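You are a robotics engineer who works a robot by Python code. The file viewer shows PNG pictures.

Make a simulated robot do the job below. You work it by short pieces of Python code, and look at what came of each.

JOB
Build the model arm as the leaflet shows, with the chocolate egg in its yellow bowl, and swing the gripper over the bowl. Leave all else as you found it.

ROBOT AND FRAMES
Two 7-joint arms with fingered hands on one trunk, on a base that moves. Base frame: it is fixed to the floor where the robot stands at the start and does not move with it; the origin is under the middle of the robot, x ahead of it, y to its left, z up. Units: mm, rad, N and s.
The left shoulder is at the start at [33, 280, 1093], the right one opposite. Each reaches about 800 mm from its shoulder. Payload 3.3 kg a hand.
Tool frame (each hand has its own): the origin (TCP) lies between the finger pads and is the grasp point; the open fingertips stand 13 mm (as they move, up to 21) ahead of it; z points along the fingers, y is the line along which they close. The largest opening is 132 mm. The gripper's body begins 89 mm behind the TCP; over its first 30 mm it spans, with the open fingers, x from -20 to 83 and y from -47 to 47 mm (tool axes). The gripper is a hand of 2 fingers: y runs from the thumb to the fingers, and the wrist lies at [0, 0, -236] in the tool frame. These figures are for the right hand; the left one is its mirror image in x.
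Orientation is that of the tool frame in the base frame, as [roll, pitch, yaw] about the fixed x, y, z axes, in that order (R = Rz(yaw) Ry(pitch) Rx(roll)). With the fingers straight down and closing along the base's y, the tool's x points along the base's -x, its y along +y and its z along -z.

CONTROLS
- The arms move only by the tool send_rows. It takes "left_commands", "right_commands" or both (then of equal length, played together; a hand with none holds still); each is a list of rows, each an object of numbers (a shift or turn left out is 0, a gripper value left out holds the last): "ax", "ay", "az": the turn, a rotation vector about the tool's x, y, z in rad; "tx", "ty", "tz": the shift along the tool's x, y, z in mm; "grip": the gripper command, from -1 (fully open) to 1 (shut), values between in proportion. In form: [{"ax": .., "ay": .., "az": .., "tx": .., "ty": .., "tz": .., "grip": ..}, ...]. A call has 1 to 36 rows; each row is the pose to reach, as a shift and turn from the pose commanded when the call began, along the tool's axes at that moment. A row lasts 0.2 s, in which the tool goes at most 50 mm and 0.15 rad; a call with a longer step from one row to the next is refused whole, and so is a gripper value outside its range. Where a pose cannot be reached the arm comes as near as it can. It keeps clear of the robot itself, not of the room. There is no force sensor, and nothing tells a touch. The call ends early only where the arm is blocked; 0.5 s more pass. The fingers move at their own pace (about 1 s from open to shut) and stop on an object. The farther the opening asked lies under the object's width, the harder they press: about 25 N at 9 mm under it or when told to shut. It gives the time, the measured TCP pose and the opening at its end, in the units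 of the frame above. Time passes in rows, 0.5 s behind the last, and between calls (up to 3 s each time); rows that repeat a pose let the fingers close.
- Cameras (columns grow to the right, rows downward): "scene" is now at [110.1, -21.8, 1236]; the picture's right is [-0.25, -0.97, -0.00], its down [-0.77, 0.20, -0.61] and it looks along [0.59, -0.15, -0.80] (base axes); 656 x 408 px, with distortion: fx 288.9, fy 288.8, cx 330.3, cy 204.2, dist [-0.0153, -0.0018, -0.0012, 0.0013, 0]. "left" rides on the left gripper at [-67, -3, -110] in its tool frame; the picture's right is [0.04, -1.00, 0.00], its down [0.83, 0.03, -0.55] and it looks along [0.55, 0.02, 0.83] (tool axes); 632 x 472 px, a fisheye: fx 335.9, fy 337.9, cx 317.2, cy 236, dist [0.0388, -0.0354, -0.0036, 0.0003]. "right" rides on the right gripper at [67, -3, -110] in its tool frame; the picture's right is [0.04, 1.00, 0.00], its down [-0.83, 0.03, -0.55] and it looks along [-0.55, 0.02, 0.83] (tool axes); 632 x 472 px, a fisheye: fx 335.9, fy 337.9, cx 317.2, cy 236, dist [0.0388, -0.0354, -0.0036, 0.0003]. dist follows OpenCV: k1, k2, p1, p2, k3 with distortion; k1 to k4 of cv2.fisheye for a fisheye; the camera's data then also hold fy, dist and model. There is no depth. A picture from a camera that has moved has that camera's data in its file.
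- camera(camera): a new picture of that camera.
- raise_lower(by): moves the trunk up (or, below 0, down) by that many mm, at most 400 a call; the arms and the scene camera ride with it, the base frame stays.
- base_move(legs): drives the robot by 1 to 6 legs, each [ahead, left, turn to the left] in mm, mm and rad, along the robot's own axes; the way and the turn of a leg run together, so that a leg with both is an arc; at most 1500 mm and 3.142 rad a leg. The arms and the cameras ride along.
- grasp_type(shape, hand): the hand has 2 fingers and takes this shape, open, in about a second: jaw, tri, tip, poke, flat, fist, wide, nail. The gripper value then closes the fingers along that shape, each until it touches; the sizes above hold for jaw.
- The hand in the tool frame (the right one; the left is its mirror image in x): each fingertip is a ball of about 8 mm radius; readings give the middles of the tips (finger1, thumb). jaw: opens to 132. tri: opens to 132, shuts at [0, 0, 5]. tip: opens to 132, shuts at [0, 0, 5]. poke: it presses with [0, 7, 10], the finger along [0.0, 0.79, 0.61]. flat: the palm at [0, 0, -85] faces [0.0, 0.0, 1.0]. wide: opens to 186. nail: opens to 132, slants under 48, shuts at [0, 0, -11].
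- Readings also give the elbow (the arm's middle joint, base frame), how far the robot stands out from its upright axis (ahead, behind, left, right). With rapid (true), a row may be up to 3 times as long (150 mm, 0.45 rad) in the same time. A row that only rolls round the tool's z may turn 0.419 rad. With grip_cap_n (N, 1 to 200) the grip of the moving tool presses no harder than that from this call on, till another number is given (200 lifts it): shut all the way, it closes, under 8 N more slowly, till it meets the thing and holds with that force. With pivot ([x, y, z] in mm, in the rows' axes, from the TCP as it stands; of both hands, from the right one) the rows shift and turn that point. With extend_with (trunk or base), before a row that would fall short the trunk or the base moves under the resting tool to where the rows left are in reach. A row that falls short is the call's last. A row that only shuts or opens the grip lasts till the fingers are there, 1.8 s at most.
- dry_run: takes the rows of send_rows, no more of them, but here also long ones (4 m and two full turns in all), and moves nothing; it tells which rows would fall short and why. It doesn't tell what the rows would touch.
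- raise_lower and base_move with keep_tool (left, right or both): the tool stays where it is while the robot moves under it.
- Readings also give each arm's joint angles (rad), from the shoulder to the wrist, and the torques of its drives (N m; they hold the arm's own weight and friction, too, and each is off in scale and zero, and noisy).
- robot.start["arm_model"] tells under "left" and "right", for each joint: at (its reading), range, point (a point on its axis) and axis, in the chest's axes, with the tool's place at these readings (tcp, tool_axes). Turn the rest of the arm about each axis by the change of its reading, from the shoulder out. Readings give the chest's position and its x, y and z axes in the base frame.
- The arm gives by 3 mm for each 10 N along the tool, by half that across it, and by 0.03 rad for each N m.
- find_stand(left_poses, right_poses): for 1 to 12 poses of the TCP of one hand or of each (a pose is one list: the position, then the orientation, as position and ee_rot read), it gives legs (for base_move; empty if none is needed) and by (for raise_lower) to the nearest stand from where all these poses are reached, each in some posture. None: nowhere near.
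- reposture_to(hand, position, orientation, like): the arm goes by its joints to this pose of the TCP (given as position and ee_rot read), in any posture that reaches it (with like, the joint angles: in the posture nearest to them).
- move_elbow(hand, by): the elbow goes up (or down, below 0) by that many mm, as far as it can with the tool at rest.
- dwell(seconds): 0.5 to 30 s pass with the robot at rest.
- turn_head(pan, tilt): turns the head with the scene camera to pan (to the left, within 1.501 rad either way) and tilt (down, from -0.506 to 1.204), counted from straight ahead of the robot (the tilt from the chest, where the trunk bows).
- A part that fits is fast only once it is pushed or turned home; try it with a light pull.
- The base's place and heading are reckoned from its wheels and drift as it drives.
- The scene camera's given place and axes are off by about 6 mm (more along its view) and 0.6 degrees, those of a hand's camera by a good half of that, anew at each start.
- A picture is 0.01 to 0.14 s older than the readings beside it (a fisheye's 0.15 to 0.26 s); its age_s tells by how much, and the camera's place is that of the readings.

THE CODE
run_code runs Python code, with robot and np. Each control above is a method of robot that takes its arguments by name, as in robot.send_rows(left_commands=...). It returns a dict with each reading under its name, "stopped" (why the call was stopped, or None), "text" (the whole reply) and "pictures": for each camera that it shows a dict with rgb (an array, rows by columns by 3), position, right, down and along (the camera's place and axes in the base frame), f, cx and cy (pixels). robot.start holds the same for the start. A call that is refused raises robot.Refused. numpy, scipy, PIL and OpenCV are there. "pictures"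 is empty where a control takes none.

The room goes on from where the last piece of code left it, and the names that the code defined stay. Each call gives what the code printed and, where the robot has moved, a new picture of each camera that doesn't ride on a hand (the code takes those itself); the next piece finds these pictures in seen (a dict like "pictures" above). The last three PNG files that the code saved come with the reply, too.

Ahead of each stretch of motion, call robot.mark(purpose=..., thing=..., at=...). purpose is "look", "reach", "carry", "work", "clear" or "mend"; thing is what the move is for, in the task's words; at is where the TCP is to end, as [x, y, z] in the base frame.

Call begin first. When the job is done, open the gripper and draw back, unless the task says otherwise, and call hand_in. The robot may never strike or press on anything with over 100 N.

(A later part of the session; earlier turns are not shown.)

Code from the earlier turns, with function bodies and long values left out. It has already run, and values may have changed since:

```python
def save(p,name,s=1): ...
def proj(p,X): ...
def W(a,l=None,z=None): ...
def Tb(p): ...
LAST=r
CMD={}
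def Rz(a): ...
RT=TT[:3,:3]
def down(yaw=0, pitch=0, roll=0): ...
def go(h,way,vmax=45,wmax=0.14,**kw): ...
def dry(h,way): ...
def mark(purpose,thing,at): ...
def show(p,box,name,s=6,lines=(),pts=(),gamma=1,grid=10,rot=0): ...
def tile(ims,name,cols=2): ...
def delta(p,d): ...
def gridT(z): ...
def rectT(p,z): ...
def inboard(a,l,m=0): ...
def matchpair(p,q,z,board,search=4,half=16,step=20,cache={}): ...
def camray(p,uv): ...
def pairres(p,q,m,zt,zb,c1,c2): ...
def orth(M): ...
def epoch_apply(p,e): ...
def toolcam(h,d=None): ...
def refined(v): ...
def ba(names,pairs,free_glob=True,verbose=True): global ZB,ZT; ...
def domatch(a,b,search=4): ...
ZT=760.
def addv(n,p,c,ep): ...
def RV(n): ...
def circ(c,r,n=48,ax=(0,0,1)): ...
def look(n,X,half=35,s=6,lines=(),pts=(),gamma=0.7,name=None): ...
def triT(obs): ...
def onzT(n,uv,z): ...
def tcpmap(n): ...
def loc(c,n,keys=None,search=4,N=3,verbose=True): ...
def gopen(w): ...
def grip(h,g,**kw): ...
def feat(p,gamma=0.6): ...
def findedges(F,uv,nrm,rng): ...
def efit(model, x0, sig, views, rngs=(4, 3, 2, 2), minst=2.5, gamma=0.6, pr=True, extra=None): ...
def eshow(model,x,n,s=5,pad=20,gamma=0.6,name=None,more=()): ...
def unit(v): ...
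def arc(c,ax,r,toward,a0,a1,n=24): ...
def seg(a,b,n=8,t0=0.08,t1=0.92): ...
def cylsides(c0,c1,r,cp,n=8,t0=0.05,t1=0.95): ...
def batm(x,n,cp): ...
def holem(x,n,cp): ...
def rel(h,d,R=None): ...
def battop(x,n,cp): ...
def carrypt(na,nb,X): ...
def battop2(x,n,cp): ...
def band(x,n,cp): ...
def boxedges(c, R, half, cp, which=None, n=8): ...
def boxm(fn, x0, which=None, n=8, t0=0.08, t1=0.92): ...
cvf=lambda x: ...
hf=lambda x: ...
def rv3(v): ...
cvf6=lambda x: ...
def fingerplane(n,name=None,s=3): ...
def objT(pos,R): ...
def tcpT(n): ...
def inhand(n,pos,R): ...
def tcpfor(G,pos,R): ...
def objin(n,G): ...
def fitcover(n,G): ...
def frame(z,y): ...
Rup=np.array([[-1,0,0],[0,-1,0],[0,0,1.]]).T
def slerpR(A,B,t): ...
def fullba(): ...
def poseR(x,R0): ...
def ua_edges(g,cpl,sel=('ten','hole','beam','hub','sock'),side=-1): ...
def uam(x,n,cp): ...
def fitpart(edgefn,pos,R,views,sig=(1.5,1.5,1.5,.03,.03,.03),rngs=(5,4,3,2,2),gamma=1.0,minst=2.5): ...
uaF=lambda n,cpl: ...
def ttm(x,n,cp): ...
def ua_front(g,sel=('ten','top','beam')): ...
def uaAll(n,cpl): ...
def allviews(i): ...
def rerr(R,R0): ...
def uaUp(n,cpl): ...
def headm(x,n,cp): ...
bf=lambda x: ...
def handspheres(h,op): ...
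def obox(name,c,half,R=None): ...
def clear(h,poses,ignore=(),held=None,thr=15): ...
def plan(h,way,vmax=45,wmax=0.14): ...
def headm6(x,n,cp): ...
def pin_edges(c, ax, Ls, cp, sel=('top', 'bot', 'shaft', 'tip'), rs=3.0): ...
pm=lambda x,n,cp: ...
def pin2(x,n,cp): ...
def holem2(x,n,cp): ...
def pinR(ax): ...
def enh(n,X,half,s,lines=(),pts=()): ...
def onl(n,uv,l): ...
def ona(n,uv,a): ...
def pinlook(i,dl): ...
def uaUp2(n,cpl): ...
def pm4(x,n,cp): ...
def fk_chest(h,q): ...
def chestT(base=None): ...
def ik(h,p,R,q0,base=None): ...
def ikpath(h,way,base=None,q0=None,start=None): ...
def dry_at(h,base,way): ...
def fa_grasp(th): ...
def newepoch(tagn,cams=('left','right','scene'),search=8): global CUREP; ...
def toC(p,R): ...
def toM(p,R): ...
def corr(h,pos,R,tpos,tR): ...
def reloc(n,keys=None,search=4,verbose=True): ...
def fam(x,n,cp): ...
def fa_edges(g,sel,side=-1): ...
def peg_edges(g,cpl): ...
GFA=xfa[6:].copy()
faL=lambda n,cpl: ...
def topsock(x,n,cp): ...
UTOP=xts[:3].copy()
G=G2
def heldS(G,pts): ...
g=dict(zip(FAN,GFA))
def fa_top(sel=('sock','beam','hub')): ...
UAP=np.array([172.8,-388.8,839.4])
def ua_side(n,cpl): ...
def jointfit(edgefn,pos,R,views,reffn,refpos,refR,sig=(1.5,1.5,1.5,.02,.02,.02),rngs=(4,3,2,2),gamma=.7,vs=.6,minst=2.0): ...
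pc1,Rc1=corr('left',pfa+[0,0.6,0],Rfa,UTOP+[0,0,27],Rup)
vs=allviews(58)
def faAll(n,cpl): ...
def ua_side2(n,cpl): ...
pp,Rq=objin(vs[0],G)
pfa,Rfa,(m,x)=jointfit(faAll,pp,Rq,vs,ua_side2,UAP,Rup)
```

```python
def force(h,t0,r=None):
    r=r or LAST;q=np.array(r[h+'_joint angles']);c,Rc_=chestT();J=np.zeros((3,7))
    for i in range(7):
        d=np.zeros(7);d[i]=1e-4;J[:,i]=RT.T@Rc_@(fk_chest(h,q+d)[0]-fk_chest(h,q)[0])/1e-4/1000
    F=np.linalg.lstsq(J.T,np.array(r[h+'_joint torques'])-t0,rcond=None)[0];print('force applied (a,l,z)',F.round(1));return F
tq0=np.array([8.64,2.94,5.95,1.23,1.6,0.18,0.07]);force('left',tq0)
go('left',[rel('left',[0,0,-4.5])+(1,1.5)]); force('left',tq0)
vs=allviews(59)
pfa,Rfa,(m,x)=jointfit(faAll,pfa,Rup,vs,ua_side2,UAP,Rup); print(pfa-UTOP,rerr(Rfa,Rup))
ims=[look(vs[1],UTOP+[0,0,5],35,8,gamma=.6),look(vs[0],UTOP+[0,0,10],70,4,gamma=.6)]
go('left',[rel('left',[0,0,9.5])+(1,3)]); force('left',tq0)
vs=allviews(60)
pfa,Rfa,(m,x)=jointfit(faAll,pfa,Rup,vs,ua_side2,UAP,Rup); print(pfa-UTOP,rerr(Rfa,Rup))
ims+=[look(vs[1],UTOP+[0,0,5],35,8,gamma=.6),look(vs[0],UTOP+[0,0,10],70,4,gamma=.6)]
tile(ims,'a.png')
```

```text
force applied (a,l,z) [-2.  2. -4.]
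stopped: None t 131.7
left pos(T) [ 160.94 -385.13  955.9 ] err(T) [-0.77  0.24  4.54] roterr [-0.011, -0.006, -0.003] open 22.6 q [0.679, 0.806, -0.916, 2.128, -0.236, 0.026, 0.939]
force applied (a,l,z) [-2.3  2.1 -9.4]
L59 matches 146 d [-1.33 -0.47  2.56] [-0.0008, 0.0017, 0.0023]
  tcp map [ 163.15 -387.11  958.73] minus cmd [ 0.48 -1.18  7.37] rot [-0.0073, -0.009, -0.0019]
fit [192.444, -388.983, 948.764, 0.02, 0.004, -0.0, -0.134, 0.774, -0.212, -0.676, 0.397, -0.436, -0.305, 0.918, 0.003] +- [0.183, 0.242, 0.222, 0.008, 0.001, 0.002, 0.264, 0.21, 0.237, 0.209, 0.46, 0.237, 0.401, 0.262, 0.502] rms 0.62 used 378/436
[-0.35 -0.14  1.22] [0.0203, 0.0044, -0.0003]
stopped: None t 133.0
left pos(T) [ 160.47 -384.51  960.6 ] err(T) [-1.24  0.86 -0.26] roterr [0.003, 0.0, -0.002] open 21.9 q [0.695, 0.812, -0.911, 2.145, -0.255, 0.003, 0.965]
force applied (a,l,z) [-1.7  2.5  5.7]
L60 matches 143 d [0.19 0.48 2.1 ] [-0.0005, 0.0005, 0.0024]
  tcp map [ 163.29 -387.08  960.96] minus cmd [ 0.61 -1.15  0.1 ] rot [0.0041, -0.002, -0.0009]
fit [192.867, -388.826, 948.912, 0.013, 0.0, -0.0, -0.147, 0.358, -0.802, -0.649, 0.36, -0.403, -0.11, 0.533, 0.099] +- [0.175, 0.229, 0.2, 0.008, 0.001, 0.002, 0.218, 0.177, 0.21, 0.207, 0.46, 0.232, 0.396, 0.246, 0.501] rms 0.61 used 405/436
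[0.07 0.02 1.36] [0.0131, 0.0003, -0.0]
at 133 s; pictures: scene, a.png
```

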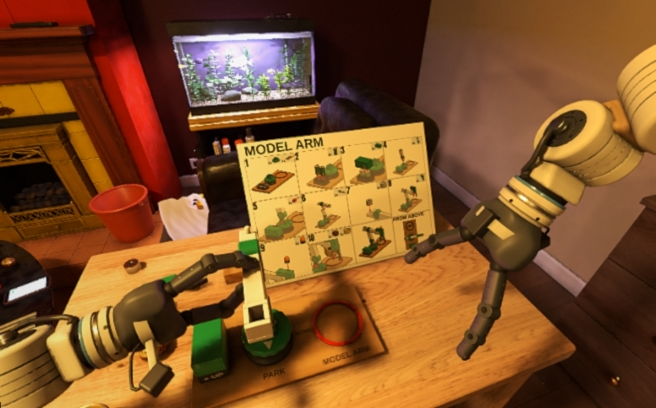

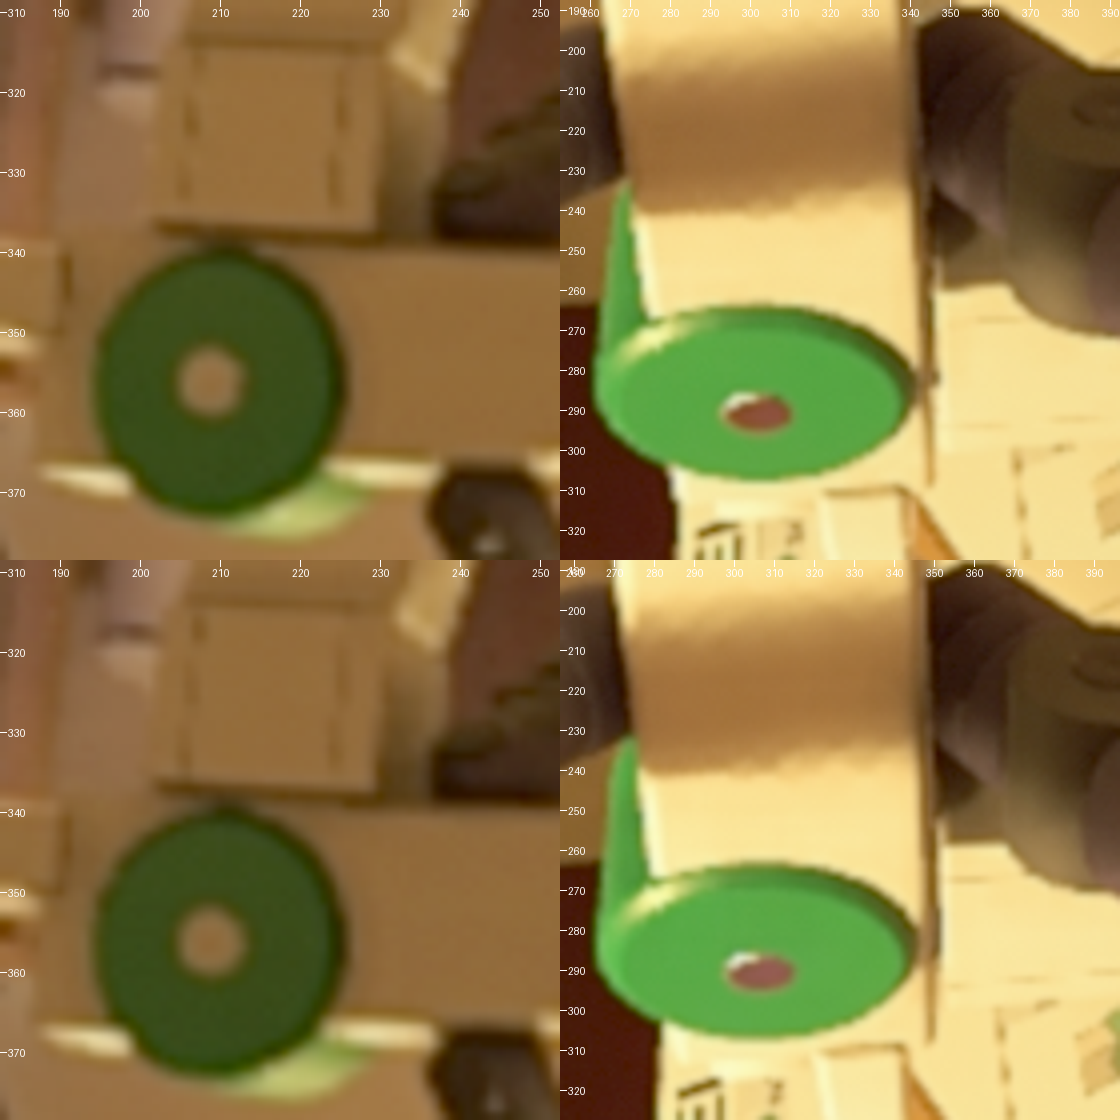

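```python
FAP=np.array([192.85,-388.85,948.9])
print(triT([('L28',(424,92)),('L29',(461,122)),('L21',(574,279))]))
def wm(x,n,cp):
    b=np.array([x[0],x[1],ZT]);t=b+[0,0,x[2]];r=x[3]
    return [arc(t,[0,0,1],r-.3,cp-t,0,345,30),arc(b,[0,0,1],r-.3,cp-b,-70,70,12),arc(t,[0,0,1],x[4],cp-t,0,330,12)]+cylsides(b,t,r,cp,5,0.1,0.9)
c0=triT([('L28',(424,92)),('L29',(461,122)),('L21',(574,279))])[0]
xw=efit(wm,[c0[0],c0[1],c0[2]-ZT,14,4.3],[2,2,2,1,1],['L28','L29','L21'],rngs=(4,3,2,2),gamma=.8)
tile([eshow(wm,xw,n,None,10,gamma=.8) for n in ['L28','L29']],'a.png')
obox('fore',(152,-388.85,963),(42+30,12,15)); obox('fhub',(197,-388.85,968.3),(18,13,18)); obox('fsock',(92.9,-388.85,957),(16,14,15)); obox('ftab',(240,-388.85,958.4),(17,13.3,6))
WG=np.array([xw[0],xw[1],ZT+xw[2]/2+4])
pc=Tb(CMD['left'][0]);Rc=CMD['left'][1];zc=(RT.T@Rc)[:,2]
for nm,Rw in [('near-cam',frame([.5,0,-.866],[0,-1,0])),('far-cam',frame([.64,0,-.77],[0,1,0])),('left-cam',frame([.3,-.4,-.866],[-.8,-.6,0]))]:
    zw=(RT.T@Rw)[:,2]
    way=[(W(pc-zc*50),Rc),(W(240,-240,945),slerpR(Rc,Rw,.4)),(W(WG-zw*60),Rw),(W(WG),Rw),(W(380,-150,900),Rw),(W(241,-389,1010),Rw),(W(241,-389,978),Rw)]
    print(nm,np.linalg.norm(rerr(Rw,Rc)));dry('left',way); ikpath('left',way)
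```

```text
(array([ 440.22, -113.37,  782.2 ]), [0.9, 1.2, 0.3])
fit [439.932, -113.515, 20.278, 14.63, 5.278] +- [0.145, 0.081, 0.205, 0.069, 0.13] rms 0.55 used 184/192
near-cam 1.5693382968627256
every row is in reach
left fingertips at the last pose, as now bent (base frame): [[622.0, -609.0, 974.0], [614.0, -573.0, 973.0]]
[ 148. -337.  961.] q [ 0.62  0.98 -0.87  2.2  -0.2   0.12  0.99] err 0.0/0.0 elbow [-53. 122. 954.]
[ 240. -240.  945.] q [ 1.19  1.06 -0.89  2.   -0.91  0.07  1.1 ] err 0.0/0.0 elbow [  -8.  130. 1042.]
[ 410. -114.  828.] q [ 1.57  0.52 -1.42  1.02 -1.18 -0.38  0.49] err 0.0/0.0 elbow [  90.   -2. 1084.]
[ 440. -114.  776.] q [ 1.5   0.37 -1.5   0.66 -0.98 -0.27  0.29] err 0.0/0.0 elbow [ 100.  -46. 1062.]
[ 380. -150.  900.] q [ 1.71  0.5  -1.37  1.2  -1.44 -0.4   0.73] err 0.0/0.0 elbow [  92.  -10. 1123.]
[ 241. -389. 1010.] q [ 2.28 -0.17 -1.76  1.27 -1.46  0.18  1.52] err 0.0/0.0 elbow [  33. -195. 1263.]
[ 241. -389.  978.] q [ 2.22 -0.16 -1.78  1.35 -1.42  0.11  1.59] err 0.0/0.0 elbow [  44. -192. 1249.]
far-cam 2.5131869429073515
left hand would fall short: row 6, 7 (row 6: joint 6 at its end (1 is at the shoulder); short by 157.0 mm and 0.0 rad; another posture of the arm reaches the last pose; with extend_with the robot looks for a place from which the rows are in reach)
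left fingertips at the last pose, as now bent (base frame): [[614.0, -572.0, 975.0], [623.0, -608.0, 974.0]]
[ 148. -337.  961.] q [ 0.62  0.98 -0.87  2.2  -0.2   0.12  0.99] err 0.0/0.0 elbow [-53. 122. 954.]
[ 240. -240.  945.] q [ 0.37  1.   -0.75  2.34  0.16 -0.51  1.56] err 0.0/0.0 elbow [-90. 129. 937.]
[ 402. -114.  822.] q [ 0.91  0.38 -0.24  1.34 -1.17 -1.2   2.98] err 0.0/0.0 elbow [ 45. -17. 937.]
[ 440. -114.  776.] q [ 0.96  0.41 -0.49  1.08 -0.76 -0.98  2.75] err 0.0/0.0 elbow [ 52. -17. 948.]
[ 380. -150.  900.] q [ 0.97 -0.1   0.38  1.48 -1.35 -1.81  2.64] err 0.0/0.0 elbow [  55. -140.  938.]
[ 241. -389. 1010.] q [ 1.11 -0.25 -0.71  1.6  -0.   -2.    2.39] err 49.9/49.9 elbow [  54. -211.  976.]
[ 241. -389.  978.] q [ 1.03 -0.21 -0.76  1.67 -0.   -2.    2.43] err 37.3/37.3 elbow [  47. -200.  955.]
left-cam 1.643403717897705
left hand would fall short: row 4 (row 4: joint 3 at its end (1 is at the shoulder); short by 17.0 mm and 0.0 rad; another posture of the arm reaches the last pose; with extend_with the robot looks for a place from which the rows are in reach)
left fingertips at the last pose, as now bent (base frame): [[605.0, -607.0, 974.0], [629.0, -579.0, 974.0]]
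[ 148. -337.  961.] q [ 0.62  0.98 -0.87  2.2  -0.2   0.12  0.99] err 0.0/0.0 elbow [-53. 122. 954.]
[ 240. -240.  945.] q [ 1.24  1.02 -1.01  1.71 -0.87  0.48  0.59] err 0.0/0.0 elbow [   3.  121. 1044.]
[422. -90. 828.] q [ 1.69  0.36 -2.36  0.37 -0.59  0.97 -0.19] err 0.0/0.0 elbow [ 101.  -40. 1093.]
[ 440. -114.  776.] q [ 1.51  0.28 -2.56  0.2  -0.11  1.02  0.24] err 8.5/8.5 elbow [  98.  -60. 1038.]
[ 380. -150.  900.] q [ 1.78  0.24 -1.35  0.04 -1.46  0.19 -0.99] err 4.7/4.7 elbow [ 101.  -84. 1147.]
[ 241. -389. 1010.] q [ 2.12 -0.39 -2.11  0.19 -1.46  0.93 -0.14] err 63.4/63.4 elbow [  35. -253. 1205.]
[ 241. -389.  978.] q [ 2.03 -0.39 -1.99  0.14 -1.46  0.78 -0.2 ] err 69.5/69.5 elbow [  41. -255. 1187.]
at 133 s; pictures: scene, a.png
```

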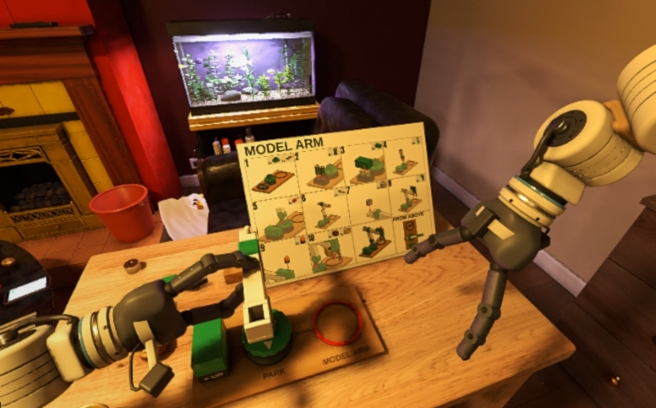

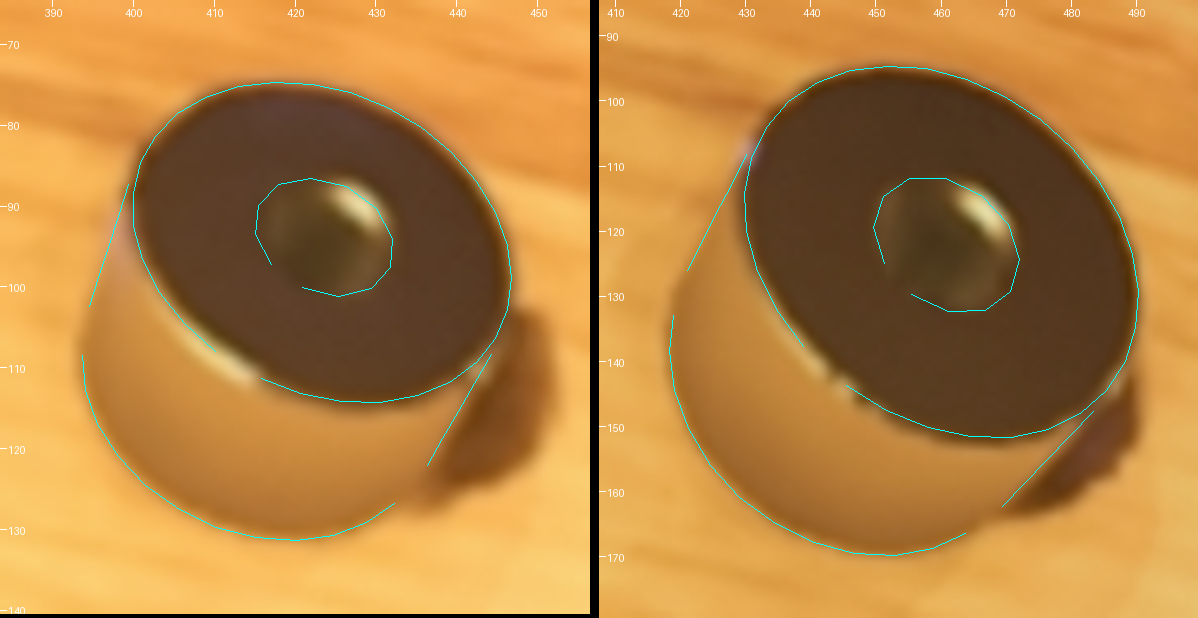

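```python
Rw=frame([.5,0,-.866],[0,-1,0]);zw=(RT.T@Rw)[:,2];yw_=(RT.T@Rw)[:,1]
WG=np.array([xw[0],xw[1],ZT+11.5])-2.5*zw-1.0*yw_
go0=gopen(46)
w0=[rel('left',[0,0,-2.5])+(go0,5),rel('left',[0,0,-2.5])+(go0,5),rel('left',[0,0,-2.5])+(go0,5)]
way=[(W(pc-zc*48-[0,0,2.5]),Rc,go0,20),(W(215,-262,950),slerpR(Rc,Rw,.3),gopen(50),40),(W(340,-150,890),slerpR(Rc,Rw,.8),gopen(52)),(*toC(W(WG-zw*50),Rw),gopen(52),35)]
clear('left',plan('left',w0+way+[(*toC(W(WG),Rw),gopen(48),15)])[2:],thr=20,ignore=('weight',))
mark('clear','forearm',W(pc-zc*48))
go('left',w0)
mark('reach','counterweight',W(WG))
go('left',way)
p=loc('left','L61'); save(p,'a.png',2)
xw2=efit(wm,xw,[2,2,.05,.05,.05],['L61'],rngs=(4,3,2,2),gamma=.8)
loc('scene','S8',keys=['S3','S5','L3','R3','L50'],verbose=False); loc('right','R6',keys=['R3','L3','L2','S5','L7'],verbose=False)
```

```text
rows 22 {'table': (1.3, 21, 'finger'), 'upper': (3.6, 0, 'finger'), 'topsock': (4.0, 0, 'finger'), 'fore': (3.3, 0, 'finger'), 'fhub': (9.9, 0, 'finger')}
stopped: None t 134.1
left pos(T) [ 162.08 -383.76  958.7 ] err(T) [0.37 1.61 0.34] roterr [-0.001, -0.001, -0.001] open 48.2 q [0.689, 0.81, -0.913, 2.14, -0.251, 0.009, 0.956]
stopped: None t 138.0
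left pos(T) [ 414.44 -111.31  820.6 ] err(T) [1.55 0.8  2.13] roterr [-0.001, 0.004, -0.003] open 51.9 q [1.567, 0.538, -1.443, 1.035, -1.162, -0.37, 0.487]
L61 matches 17 d [-0.5   0.31 -1.6 ] [-0.0003, -0.0001, -0.0027]
  tcp map [ 414.11 -112.93  821.11] minus cmd [ 0.43 -0.42  2.64] rot [-0.0025, 0.0041, -0.0029]
fit [439.896, -113.914, 20.276, 14.653, 5.283] +- [0.166, 0.103, 0.049, 0.044, 0.049] rms 0.61 used 61/64
at 138 s; pictures: scene, a.png
```

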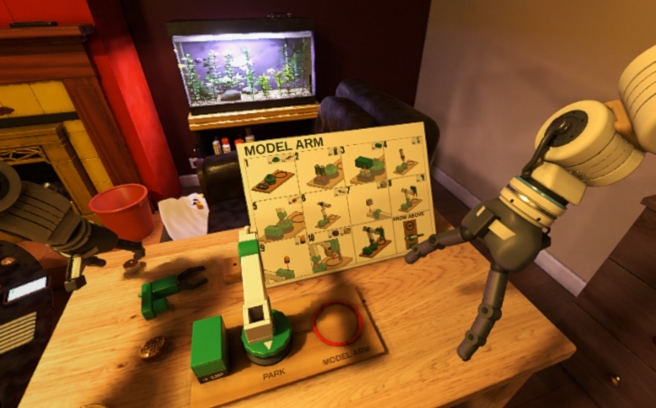

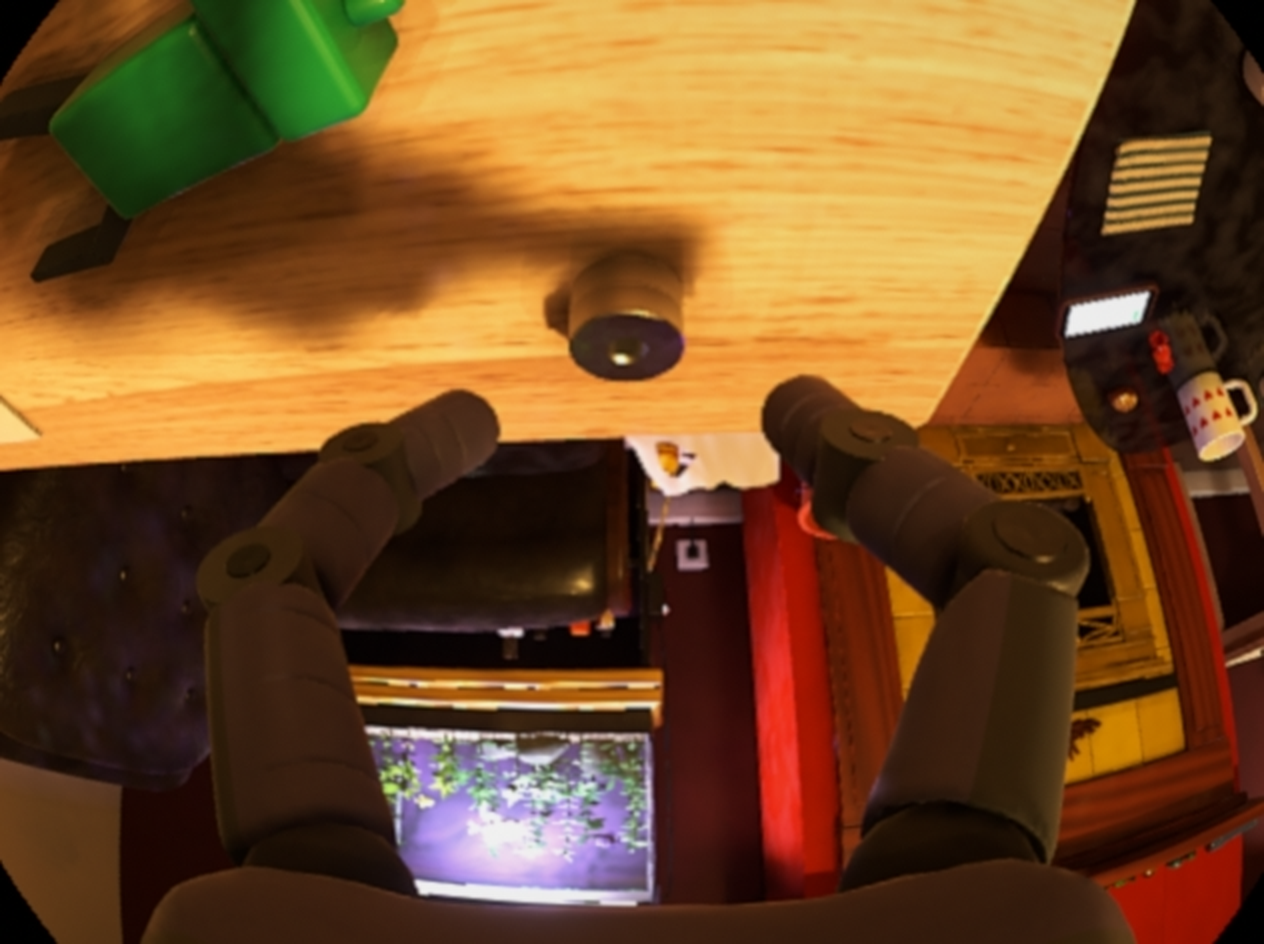

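```python
WC=np.array([439.9,-113.7,ZT+12.3]);WG=WC-2.5*zw-1.0*yw_
offs=np.array([0.4,-0.4,1.2])
go('left',[(*toC(W(WG-offs-zw*14),Rw),gopen(48),18),(*toC(W(WG-offs),Rw),gopen(47),8)])
p=loc('left','L62'); t,R=tcpmap('L62'); print('grip point in tool',(W(WC)-t)@R)
xw2=efit(wm,xw,[2,2,.05,.05,.05],['L62'],rngs=(4,3,2,2),gamma=.8)
i1=show(p,(220,140,420,290),None,4,[proj(p,W(c)) for c in wm(xw2,'',Tb(p['position']))],[proj(p,W(WC))],0.7);i1.save('a.png')
```

```text
stopped: None t 139.8
left pos(T) [ 438.45 -113.14  775.3 ] err(T) [ 0.99 -1.22  0.53] roterr [0.003, -0.003, -0.003] open 46.3 q [1.497, 0.431, -1.494, 0.778, -0.997, -0.305, 0.335]
L62 matches 12 d [1.15 0.15 0.65] [-0.0003, 0.0013, -0.0007]
  tcp map [ 438.94 -111.47  775.18] minus cmd [0.69 0.83 0.41] rot [0.0032, -0.0048, -0.0031]
grip point in tool [0.15 2.23 1.67]
fit [439.737, -113.641, 20.264, 14.639, 5.263] +- [0.16, 0.086, 0.048, 0.043, 0.048] rms 0.60 used 56/64
at 140 s; pictures: scene, a.png
```

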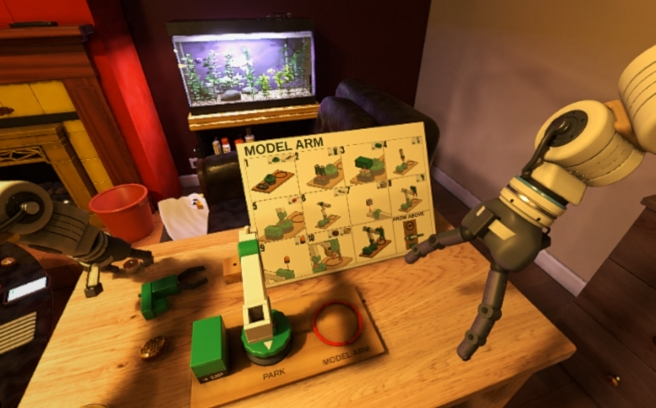

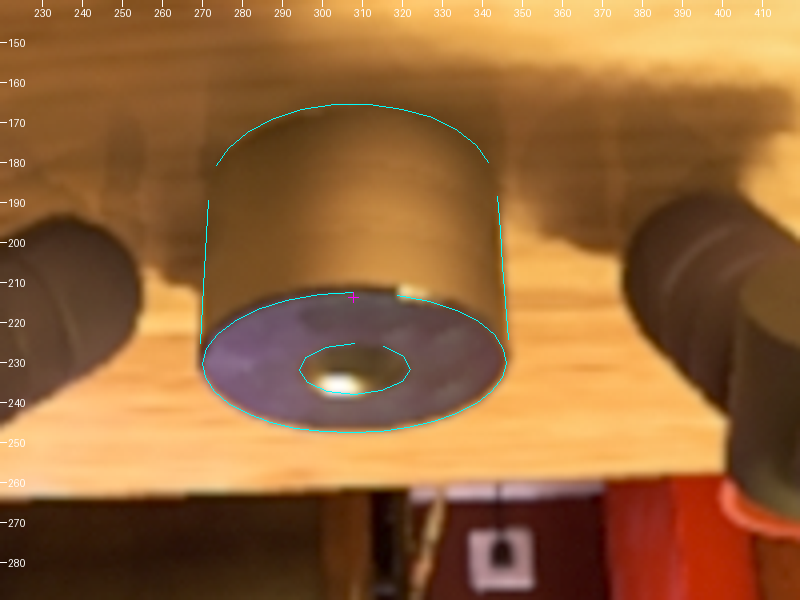

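```python
grip('left',1.0)
p=loc('left','L63')
WR,WH,WI=14.63,20.28,5.27
def w_edges(b,ax,cp,sel=('top','bot','hole','side')):
    t=b+ax*WH;o=[]
    if 'top' in sel: o+=[arc(t,ax,WR-.3,cp-t,-60,60,12),arc(t,ax,WR-.3,cp-t,120,240,12)]
    if 'bot' in sel: o+=[arc(b,ax,WR-.3,cp-b,-62,62,14)]
    if 'hole' in sel: o+=[arc(t,ax,WI,cp-t,0,330,12)]
    if 'side' in sel: o+=cylsides(b,t,WR,cp,4,0.05,0.3)
    return o
wm6=lambda x,n,cp:w_edges(x[:3],unit([x[3],x[4],1]),cp)
x63=efit(wm6,[439.7,-113.6,ZT,0,0],[1.5,1.5,.6,.03,.03],['L63'],rngs=(5,4,3,2,2),gamma=.8)
def axR(ax):
    ax=unit(ax);xv=unit(np.array([1.,0,0])-ax*ax[0]);return np.array([xv,np.cross(ax,xv),ax]).T
G=inhand('L63',x63[:3],axR([x63[3],x63[4],1]))
PEG=FAP+Rup@[-g['xpeg'],0,g['zt1']];print(PEG)
Rwp=Rz(np.radians(-20))
ph,Rh=toC(*tcpfor(G,PEG+[0,0,27],Rwp))
pc=Tb(CMD['left'][0]);Rc=CMD['left'][1]
way=[(W(pc+[-3,0,25]),Rc,1,13),(W(385,-160,900),slerpR(Rc,Rh,.25),1,42),(W(285,-290,1005),slerpR(Rc,Rh,.75),1,42),(ph+RT@[5,25,14],Rh,1,35),(ph+RT@[0,0,8],Rh,1,16),(ph,Rh,1,8)]
clear('left',plan('left',way),held=(26,heldS(G,[(0,0,10,17)])),thr=25,ignore=('weight','table'))
rr=dry('left',way+[(ph-[0,0,30],Rh)])
i1=eshow(wm6,x63,'L63',4,25,gamma=.7)
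if 'every row' in rr['text']:
    mark('carry','counterweight',ph-[0,0,27])
    go('left',way)
    vs=allviews(64); save(RV(vs[0]),'a.png',2)
    pp,Rq=objin(vs[0],G); print(pp-PEG,rerr(Rq,Rwp))
    tile([i1,look(vs[0],PEG+[0,0,25],65,4.5,gamma=.6),look(vs[1],PEG+[0,0,25],45,6.5,gamma=.6),look(vs[2],PEG+[0,0,25],35,8.4,gamma=.8)],'b.png')
```

```text
stopped: None t 141.4
left pos(T) [ 438.42 -112.82  774.8 ] err(T) [ 0.96 -0.91  0.03] roterr [0.003, -0.001, -0.003] open 24.9 q [1.496, 0.431, -1.494, 0.778, -0.995, -0.305, 0.335]
L63 matches 13 d [0.97 0.2  0.79] [-0.0005, 0.0012, -0.0013]
  tcp map [ 438.91 -111.37  774.74] minus cmd [ 0.66  0.93 -0.03] rot [0.0028, -0.0047, -0.0025]
fit [440.118, -112.931, 761.185, 0.004, 0.0] +- [0.537, 0.156, 0.269, 0.007, 0.008] rms 0.48 used 50/58
[ 240.9  -388.85  964.21]
rows 16 {'fore': (11.2, 15, 'held'), 'fhub': (12.1, 15, 'held'), 'ftab': (19.8, 15, 'held')}
every row is in reach
left fingertips at the last pose, as now bent (base frame): [[613.0, -611.0, 970.0], [618.0, -572.0, 971.0]]
stopped: None t 145.6
left pos(T) [ 240.51 -385.69 1004.8 ] err(T) [1.22 0.75 0.04] roterr [-0.001, 0.002, -0.004] open 25.1 q [2.318, 0.051, -1.799, 1.574, -1.222, 0.168, 1.326]
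L64 matches 269 d [-0.29  1.19  0.41] [0.0009, 0.0022, -0.0026]
  tcp map [ 240.02 -387.67 1005.39] minus cmd [-0.24 -0.72  0.63] rot [0.0001, 0.0013, -0.0015]
[-0.26 -0.72 27.63] [0.0001, 0.0013, -0.0015]
at 146 s; pictures: scene, a.png, b.png
```

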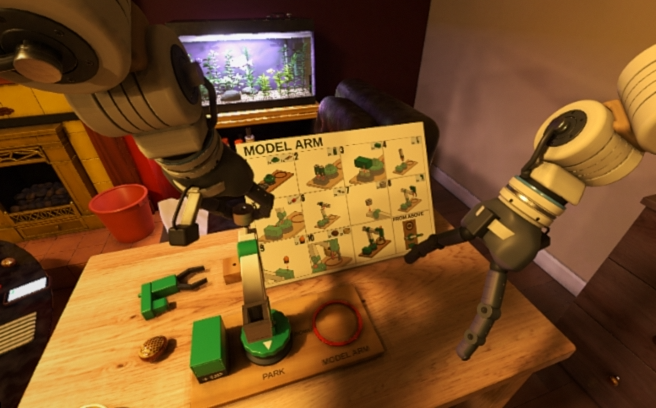

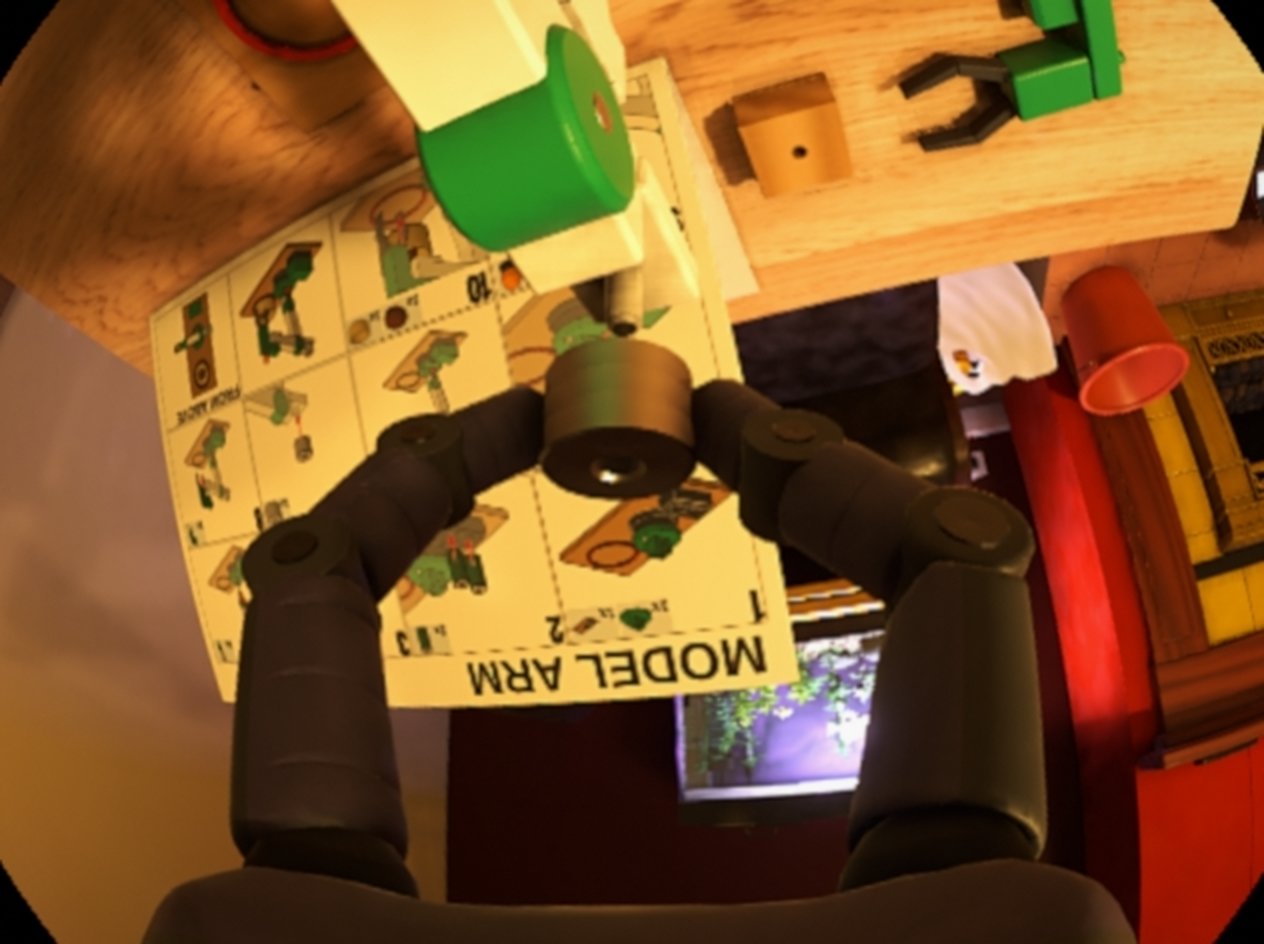

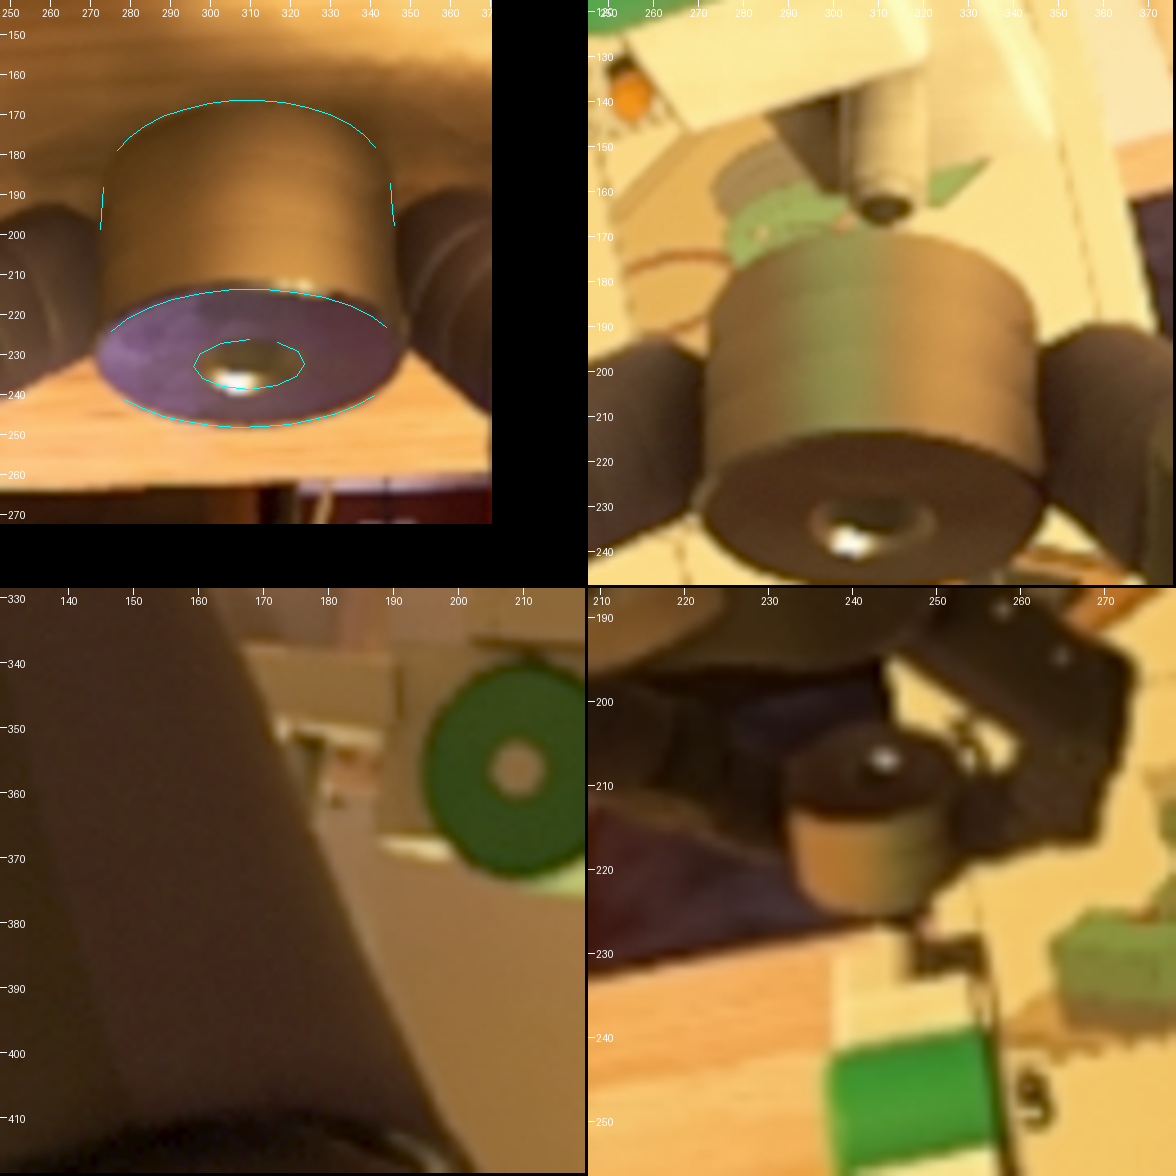

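```python
import inspect
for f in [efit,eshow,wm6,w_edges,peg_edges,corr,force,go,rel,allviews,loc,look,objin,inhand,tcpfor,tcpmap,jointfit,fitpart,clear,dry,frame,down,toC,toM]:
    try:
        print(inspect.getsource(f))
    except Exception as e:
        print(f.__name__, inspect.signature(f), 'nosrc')
```

```text
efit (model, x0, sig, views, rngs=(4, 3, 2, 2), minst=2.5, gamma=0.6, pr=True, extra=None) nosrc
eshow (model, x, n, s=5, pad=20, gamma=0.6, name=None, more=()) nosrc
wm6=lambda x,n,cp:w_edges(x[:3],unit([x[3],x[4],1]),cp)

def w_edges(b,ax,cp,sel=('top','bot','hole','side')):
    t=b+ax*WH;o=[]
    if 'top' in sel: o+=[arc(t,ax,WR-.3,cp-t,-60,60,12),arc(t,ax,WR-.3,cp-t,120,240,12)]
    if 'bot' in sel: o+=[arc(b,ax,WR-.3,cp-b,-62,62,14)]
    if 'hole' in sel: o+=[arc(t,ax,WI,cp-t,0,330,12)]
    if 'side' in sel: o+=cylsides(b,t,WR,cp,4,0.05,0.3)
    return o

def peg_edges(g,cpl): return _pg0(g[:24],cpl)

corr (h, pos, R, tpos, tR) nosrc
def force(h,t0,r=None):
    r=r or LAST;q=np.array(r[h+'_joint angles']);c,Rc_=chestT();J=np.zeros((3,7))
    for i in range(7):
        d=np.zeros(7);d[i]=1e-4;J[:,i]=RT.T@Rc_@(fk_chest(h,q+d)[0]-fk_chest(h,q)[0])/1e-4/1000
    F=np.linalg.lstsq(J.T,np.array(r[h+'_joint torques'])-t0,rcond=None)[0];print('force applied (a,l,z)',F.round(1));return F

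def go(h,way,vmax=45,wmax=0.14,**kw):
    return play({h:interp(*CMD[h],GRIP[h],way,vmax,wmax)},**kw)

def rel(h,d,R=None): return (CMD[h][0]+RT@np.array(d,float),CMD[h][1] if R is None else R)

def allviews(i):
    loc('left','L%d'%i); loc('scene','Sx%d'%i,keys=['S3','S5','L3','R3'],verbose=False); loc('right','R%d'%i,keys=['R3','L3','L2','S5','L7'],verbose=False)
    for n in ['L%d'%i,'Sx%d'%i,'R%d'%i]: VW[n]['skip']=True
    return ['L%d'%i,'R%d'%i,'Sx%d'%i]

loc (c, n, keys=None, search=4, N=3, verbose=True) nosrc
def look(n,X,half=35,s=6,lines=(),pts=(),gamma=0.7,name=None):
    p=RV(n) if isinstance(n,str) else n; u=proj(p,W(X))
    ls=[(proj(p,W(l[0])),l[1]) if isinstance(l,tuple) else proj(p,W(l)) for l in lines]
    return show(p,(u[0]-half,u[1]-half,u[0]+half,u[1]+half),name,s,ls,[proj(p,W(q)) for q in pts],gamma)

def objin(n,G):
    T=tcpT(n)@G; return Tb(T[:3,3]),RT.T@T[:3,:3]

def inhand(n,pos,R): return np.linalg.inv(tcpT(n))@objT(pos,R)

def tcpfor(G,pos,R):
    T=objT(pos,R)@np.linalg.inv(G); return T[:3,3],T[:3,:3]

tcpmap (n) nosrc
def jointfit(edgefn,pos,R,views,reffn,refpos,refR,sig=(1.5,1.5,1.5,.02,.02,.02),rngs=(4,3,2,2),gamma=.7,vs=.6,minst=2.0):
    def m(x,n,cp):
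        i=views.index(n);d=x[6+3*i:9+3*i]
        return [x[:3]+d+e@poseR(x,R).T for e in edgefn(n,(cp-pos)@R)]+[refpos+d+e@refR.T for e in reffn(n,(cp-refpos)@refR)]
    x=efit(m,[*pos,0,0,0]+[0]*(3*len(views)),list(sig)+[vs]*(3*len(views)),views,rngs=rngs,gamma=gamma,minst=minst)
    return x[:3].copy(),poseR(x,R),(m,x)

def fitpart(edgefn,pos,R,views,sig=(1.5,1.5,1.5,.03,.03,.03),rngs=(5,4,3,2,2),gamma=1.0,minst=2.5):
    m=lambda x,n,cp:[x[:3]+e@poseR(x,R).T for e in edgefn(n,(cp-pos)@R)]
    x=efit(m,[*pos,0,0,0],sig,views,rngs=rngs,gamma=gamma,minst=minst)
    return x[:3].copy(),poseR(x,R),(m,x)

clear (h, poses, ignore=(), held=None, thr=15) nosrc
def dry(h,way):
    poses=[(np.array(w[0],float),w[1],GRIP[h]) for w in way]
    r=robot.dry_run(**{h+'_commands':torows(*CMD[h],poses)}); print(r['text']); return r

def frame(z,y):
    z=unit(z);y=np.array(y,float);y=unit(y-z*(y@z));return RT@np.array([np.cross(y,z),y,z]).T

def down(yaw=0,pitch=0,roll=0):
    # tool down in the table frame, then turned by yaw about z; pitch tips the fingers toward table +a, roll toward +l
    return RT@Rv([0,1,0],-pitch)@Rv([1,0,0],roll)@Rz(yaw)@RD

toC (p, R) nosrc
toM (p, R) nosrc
at 146 s; pictures: none, as the robot has not moved
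```

```python
pw,Rw=objin('L64',G); print(pw,Rw[:,2], PEG)
x=efit(wm6,[*pw,Rw[0,2],Rw[1,2]],[1.5,1.5,1.5,.02,.02],['L64'])
print(x, x[:3]-PEG)
x2=efit(wm6,[*pw,Rw[0,2],Rw[1,2]],[1.5,1.5,1.5,.02,.02],['L64','Sx64','R64'])
print(x2, x2[:3]-PEG)
a=look('L64',PEG+[0,0,20],half=80,s=5,lines=[circ(PEG+[0,0,16],[0,0,1],3.9) ,circ(PEG+[0,0,0],[0,0,1],3.9)],name='a.png')
eshow(wm6,x,'L64',name='b.png')
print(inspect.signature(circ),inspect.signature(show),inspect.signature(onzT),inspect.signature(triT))
```

```text
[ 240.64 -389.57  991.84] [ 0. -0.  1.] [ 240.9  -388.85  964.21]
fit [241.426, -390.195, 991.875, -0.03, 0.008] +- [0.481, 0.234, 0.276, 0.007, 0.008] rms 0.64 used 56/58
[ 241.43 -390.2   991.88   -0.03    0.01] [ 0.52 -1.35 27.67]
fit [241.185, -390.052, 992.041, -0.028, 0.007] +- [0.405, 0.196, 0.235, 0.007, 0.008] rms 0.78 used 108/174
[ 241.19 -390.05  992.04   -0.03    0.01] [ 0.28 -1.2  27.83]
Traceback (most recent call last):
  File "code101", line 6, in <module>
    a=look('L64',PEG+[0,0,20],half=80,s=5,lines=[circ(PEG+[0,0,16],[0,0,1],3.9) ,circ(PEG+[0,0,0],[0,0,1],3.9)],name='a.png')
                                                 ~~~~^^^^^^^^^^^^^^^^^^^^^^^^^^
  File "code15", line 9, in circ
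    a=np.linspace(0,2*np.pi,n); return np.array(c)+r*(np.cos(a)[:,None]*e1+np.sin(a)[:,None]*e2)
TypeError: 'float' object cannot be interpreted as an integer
at 146 s; pictures: none, as the robot has not moved
```

```python
a=look('L64',PEG+[0,0,20],half=80,s=5,lines=[circ(PEG+[0,0,16],3.9) ,circ(PEG+[0,0,0],3.9)],name='a.png')
eshow(wm6,x,'L64',name='b.png')
```

```text
at 146 s; pictures: a.png, b.png
```

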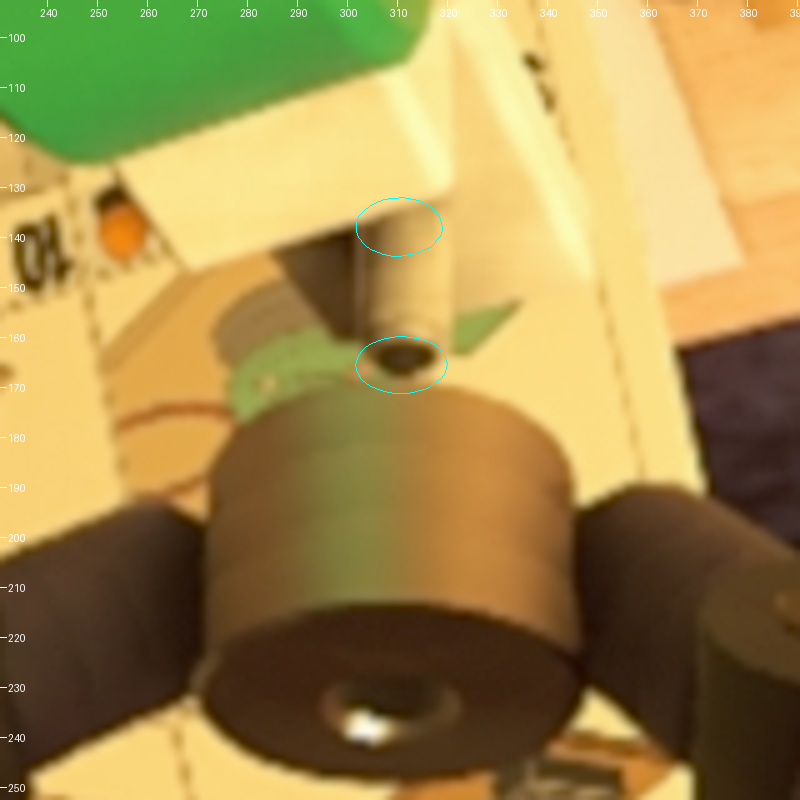

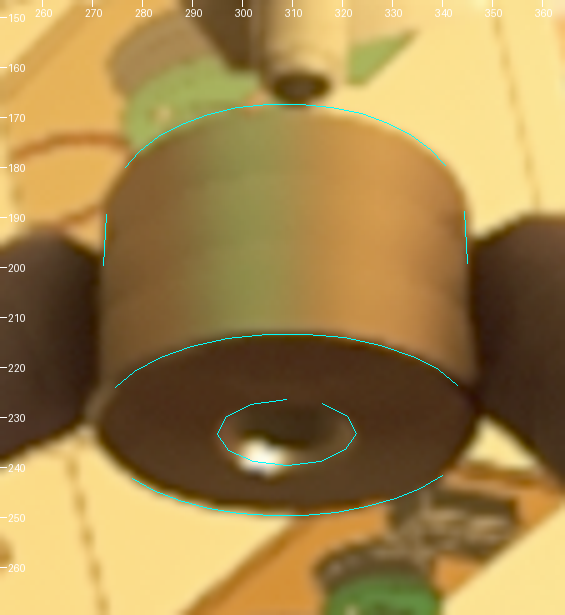

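```python
for h in (14,15,16,17): print(h,onzT('L64',(311.6,163.8),PEG[2]+h)-PEG)
x3=efit(wm6,[*pw,0,0],[1.5,1.5,1.5,.005,.005],['L64'])
print(x3[:3]-PEG)
ims=[look('Sx64',PEG+[0,0,20],half=28,s=12,lines=[circ(PEG+[0,0,15],3.9) ,circ(PEG+[0,0,0],3.9),circ(x3[:3],WR),circ(x3[:3]+[0,0,WH],WR)]),
look('R64',PEG+[0,0,20],half=28,s=12,lines=[circ(PEG+[0,0,15],3.9) ,circ(PEG+[0,0,0],3.9),circ(x3[:3],WR),circ(x3[:3]+[0,0,WH],WR)])]
tile(ims,'a.png')
print(Tb(RV('L64')['position']),Tb(RV('Sx64')['position']),Tb(RV('R64')['position']))
```

```text
14 [ 1.31 -0.14 14.  ]
15 [ 0.15  0.34 15.  ]
16 [-1.02  0.81 16.  ]
17 [-2.18  1.28 17.  ]
fit [240.945, -390.036, 992.172, -0.001, -0.001] +- [0.397, 0.194, 0.251, 0.005, 0.004] rms 0.61 used 49/58
[ 0.04 -1.19 27.96]
[ 135.68 -345.68 1069.6 ] [-115.52 -414.67 1257.86] [  65.87 -730.64  997.11]
at 146 s; pictures: a.png
```

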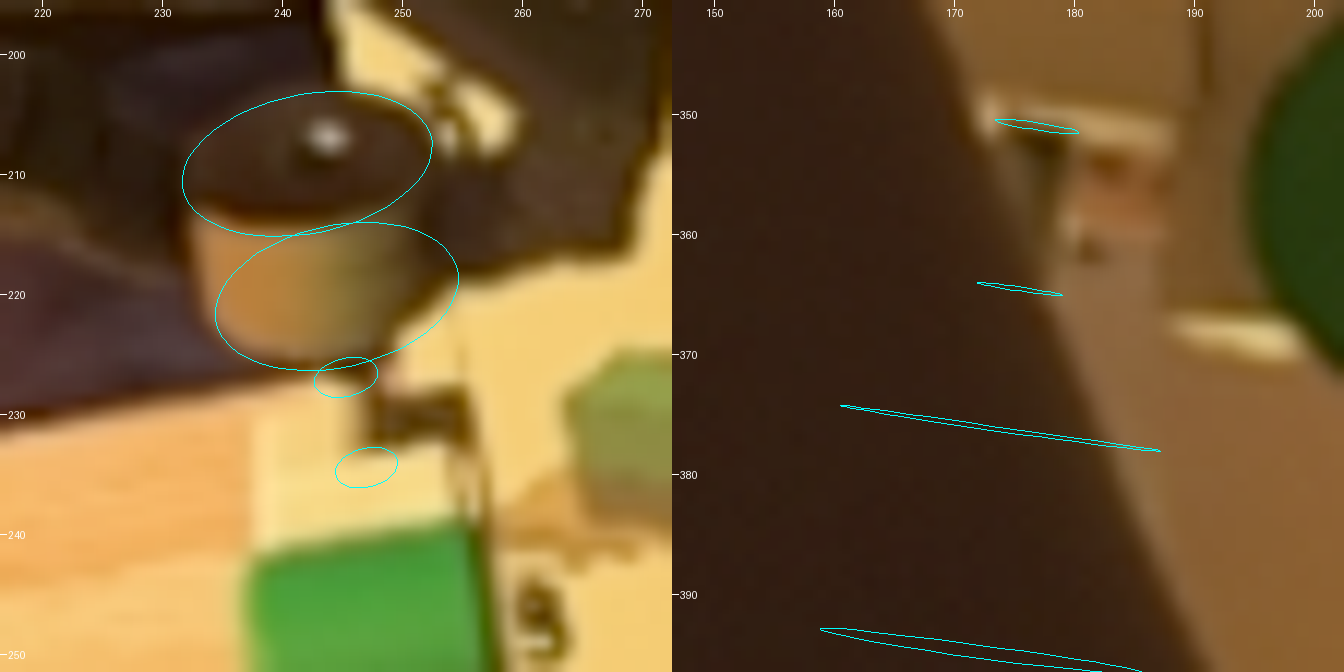

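```python
mark('carry','counterweight',CMD['left'][0]+RT@np.array([0.1,1.5,-28]))
tq0=np.array(LAST['left_joint torques'])
r=go('left',[rel('left',[0.1,1.5,-8])+(1,8),rel('left',[0.1,1.5,-19])+(1,4)])
force('left',tq0)
vs=allviews(65)
pw,Rw=objin('L65',G); print(pw-PEG,Rw[:,2])
x3=efit(wm6,[*pw,0,0],[1.5,1.5,1.5,.01,.01],['L65']); print(x3[:3]-PEG)
ims=[look('L65',PEG+[0,0,15],half=65,s=5,lines=[circ(PEG+[0,0,15],3.9) ,circ(PEG+[0,0,0],3.9)]),
look('Sx65',PEG+[0,0,15],half=27,s=12)]
tile(ims,'a.png')
```

```text
stopped: None t 147.0
left pos(T) [ 238.38 -384.68  986.7 ] err(T) [-1.01  0.26  0.94] roterr [-0.001, 0.002, -0.004] open 25.1 q [2.279, 0.063, -1.808, 1.621, -1.208, 0.113, 1.354]
force applied (a,l,z) [-1.1  0.7  0.5]
L65 matches 266 d [1.28 0.64 1.3 ] [0.0011, 0.0028, 0.0008]
  tcp map [ 240.81 -385.49  987.51] minus cmd [ 0.46 -0.04  1.75] rot [0.0006, 0.0014, -0.0017]
[0.54 1.47 9.75] [ 0. -0.  1.]
fit [241.314, -387.757, 974.269, -0.008, 0.001] +- [0.505, 0.231, 0.281, 0.006, 0.006] rms 0.63 used 52/58
[ 0.41  1.09 10.06]
at 147 s; pictures: scene, a.png
```

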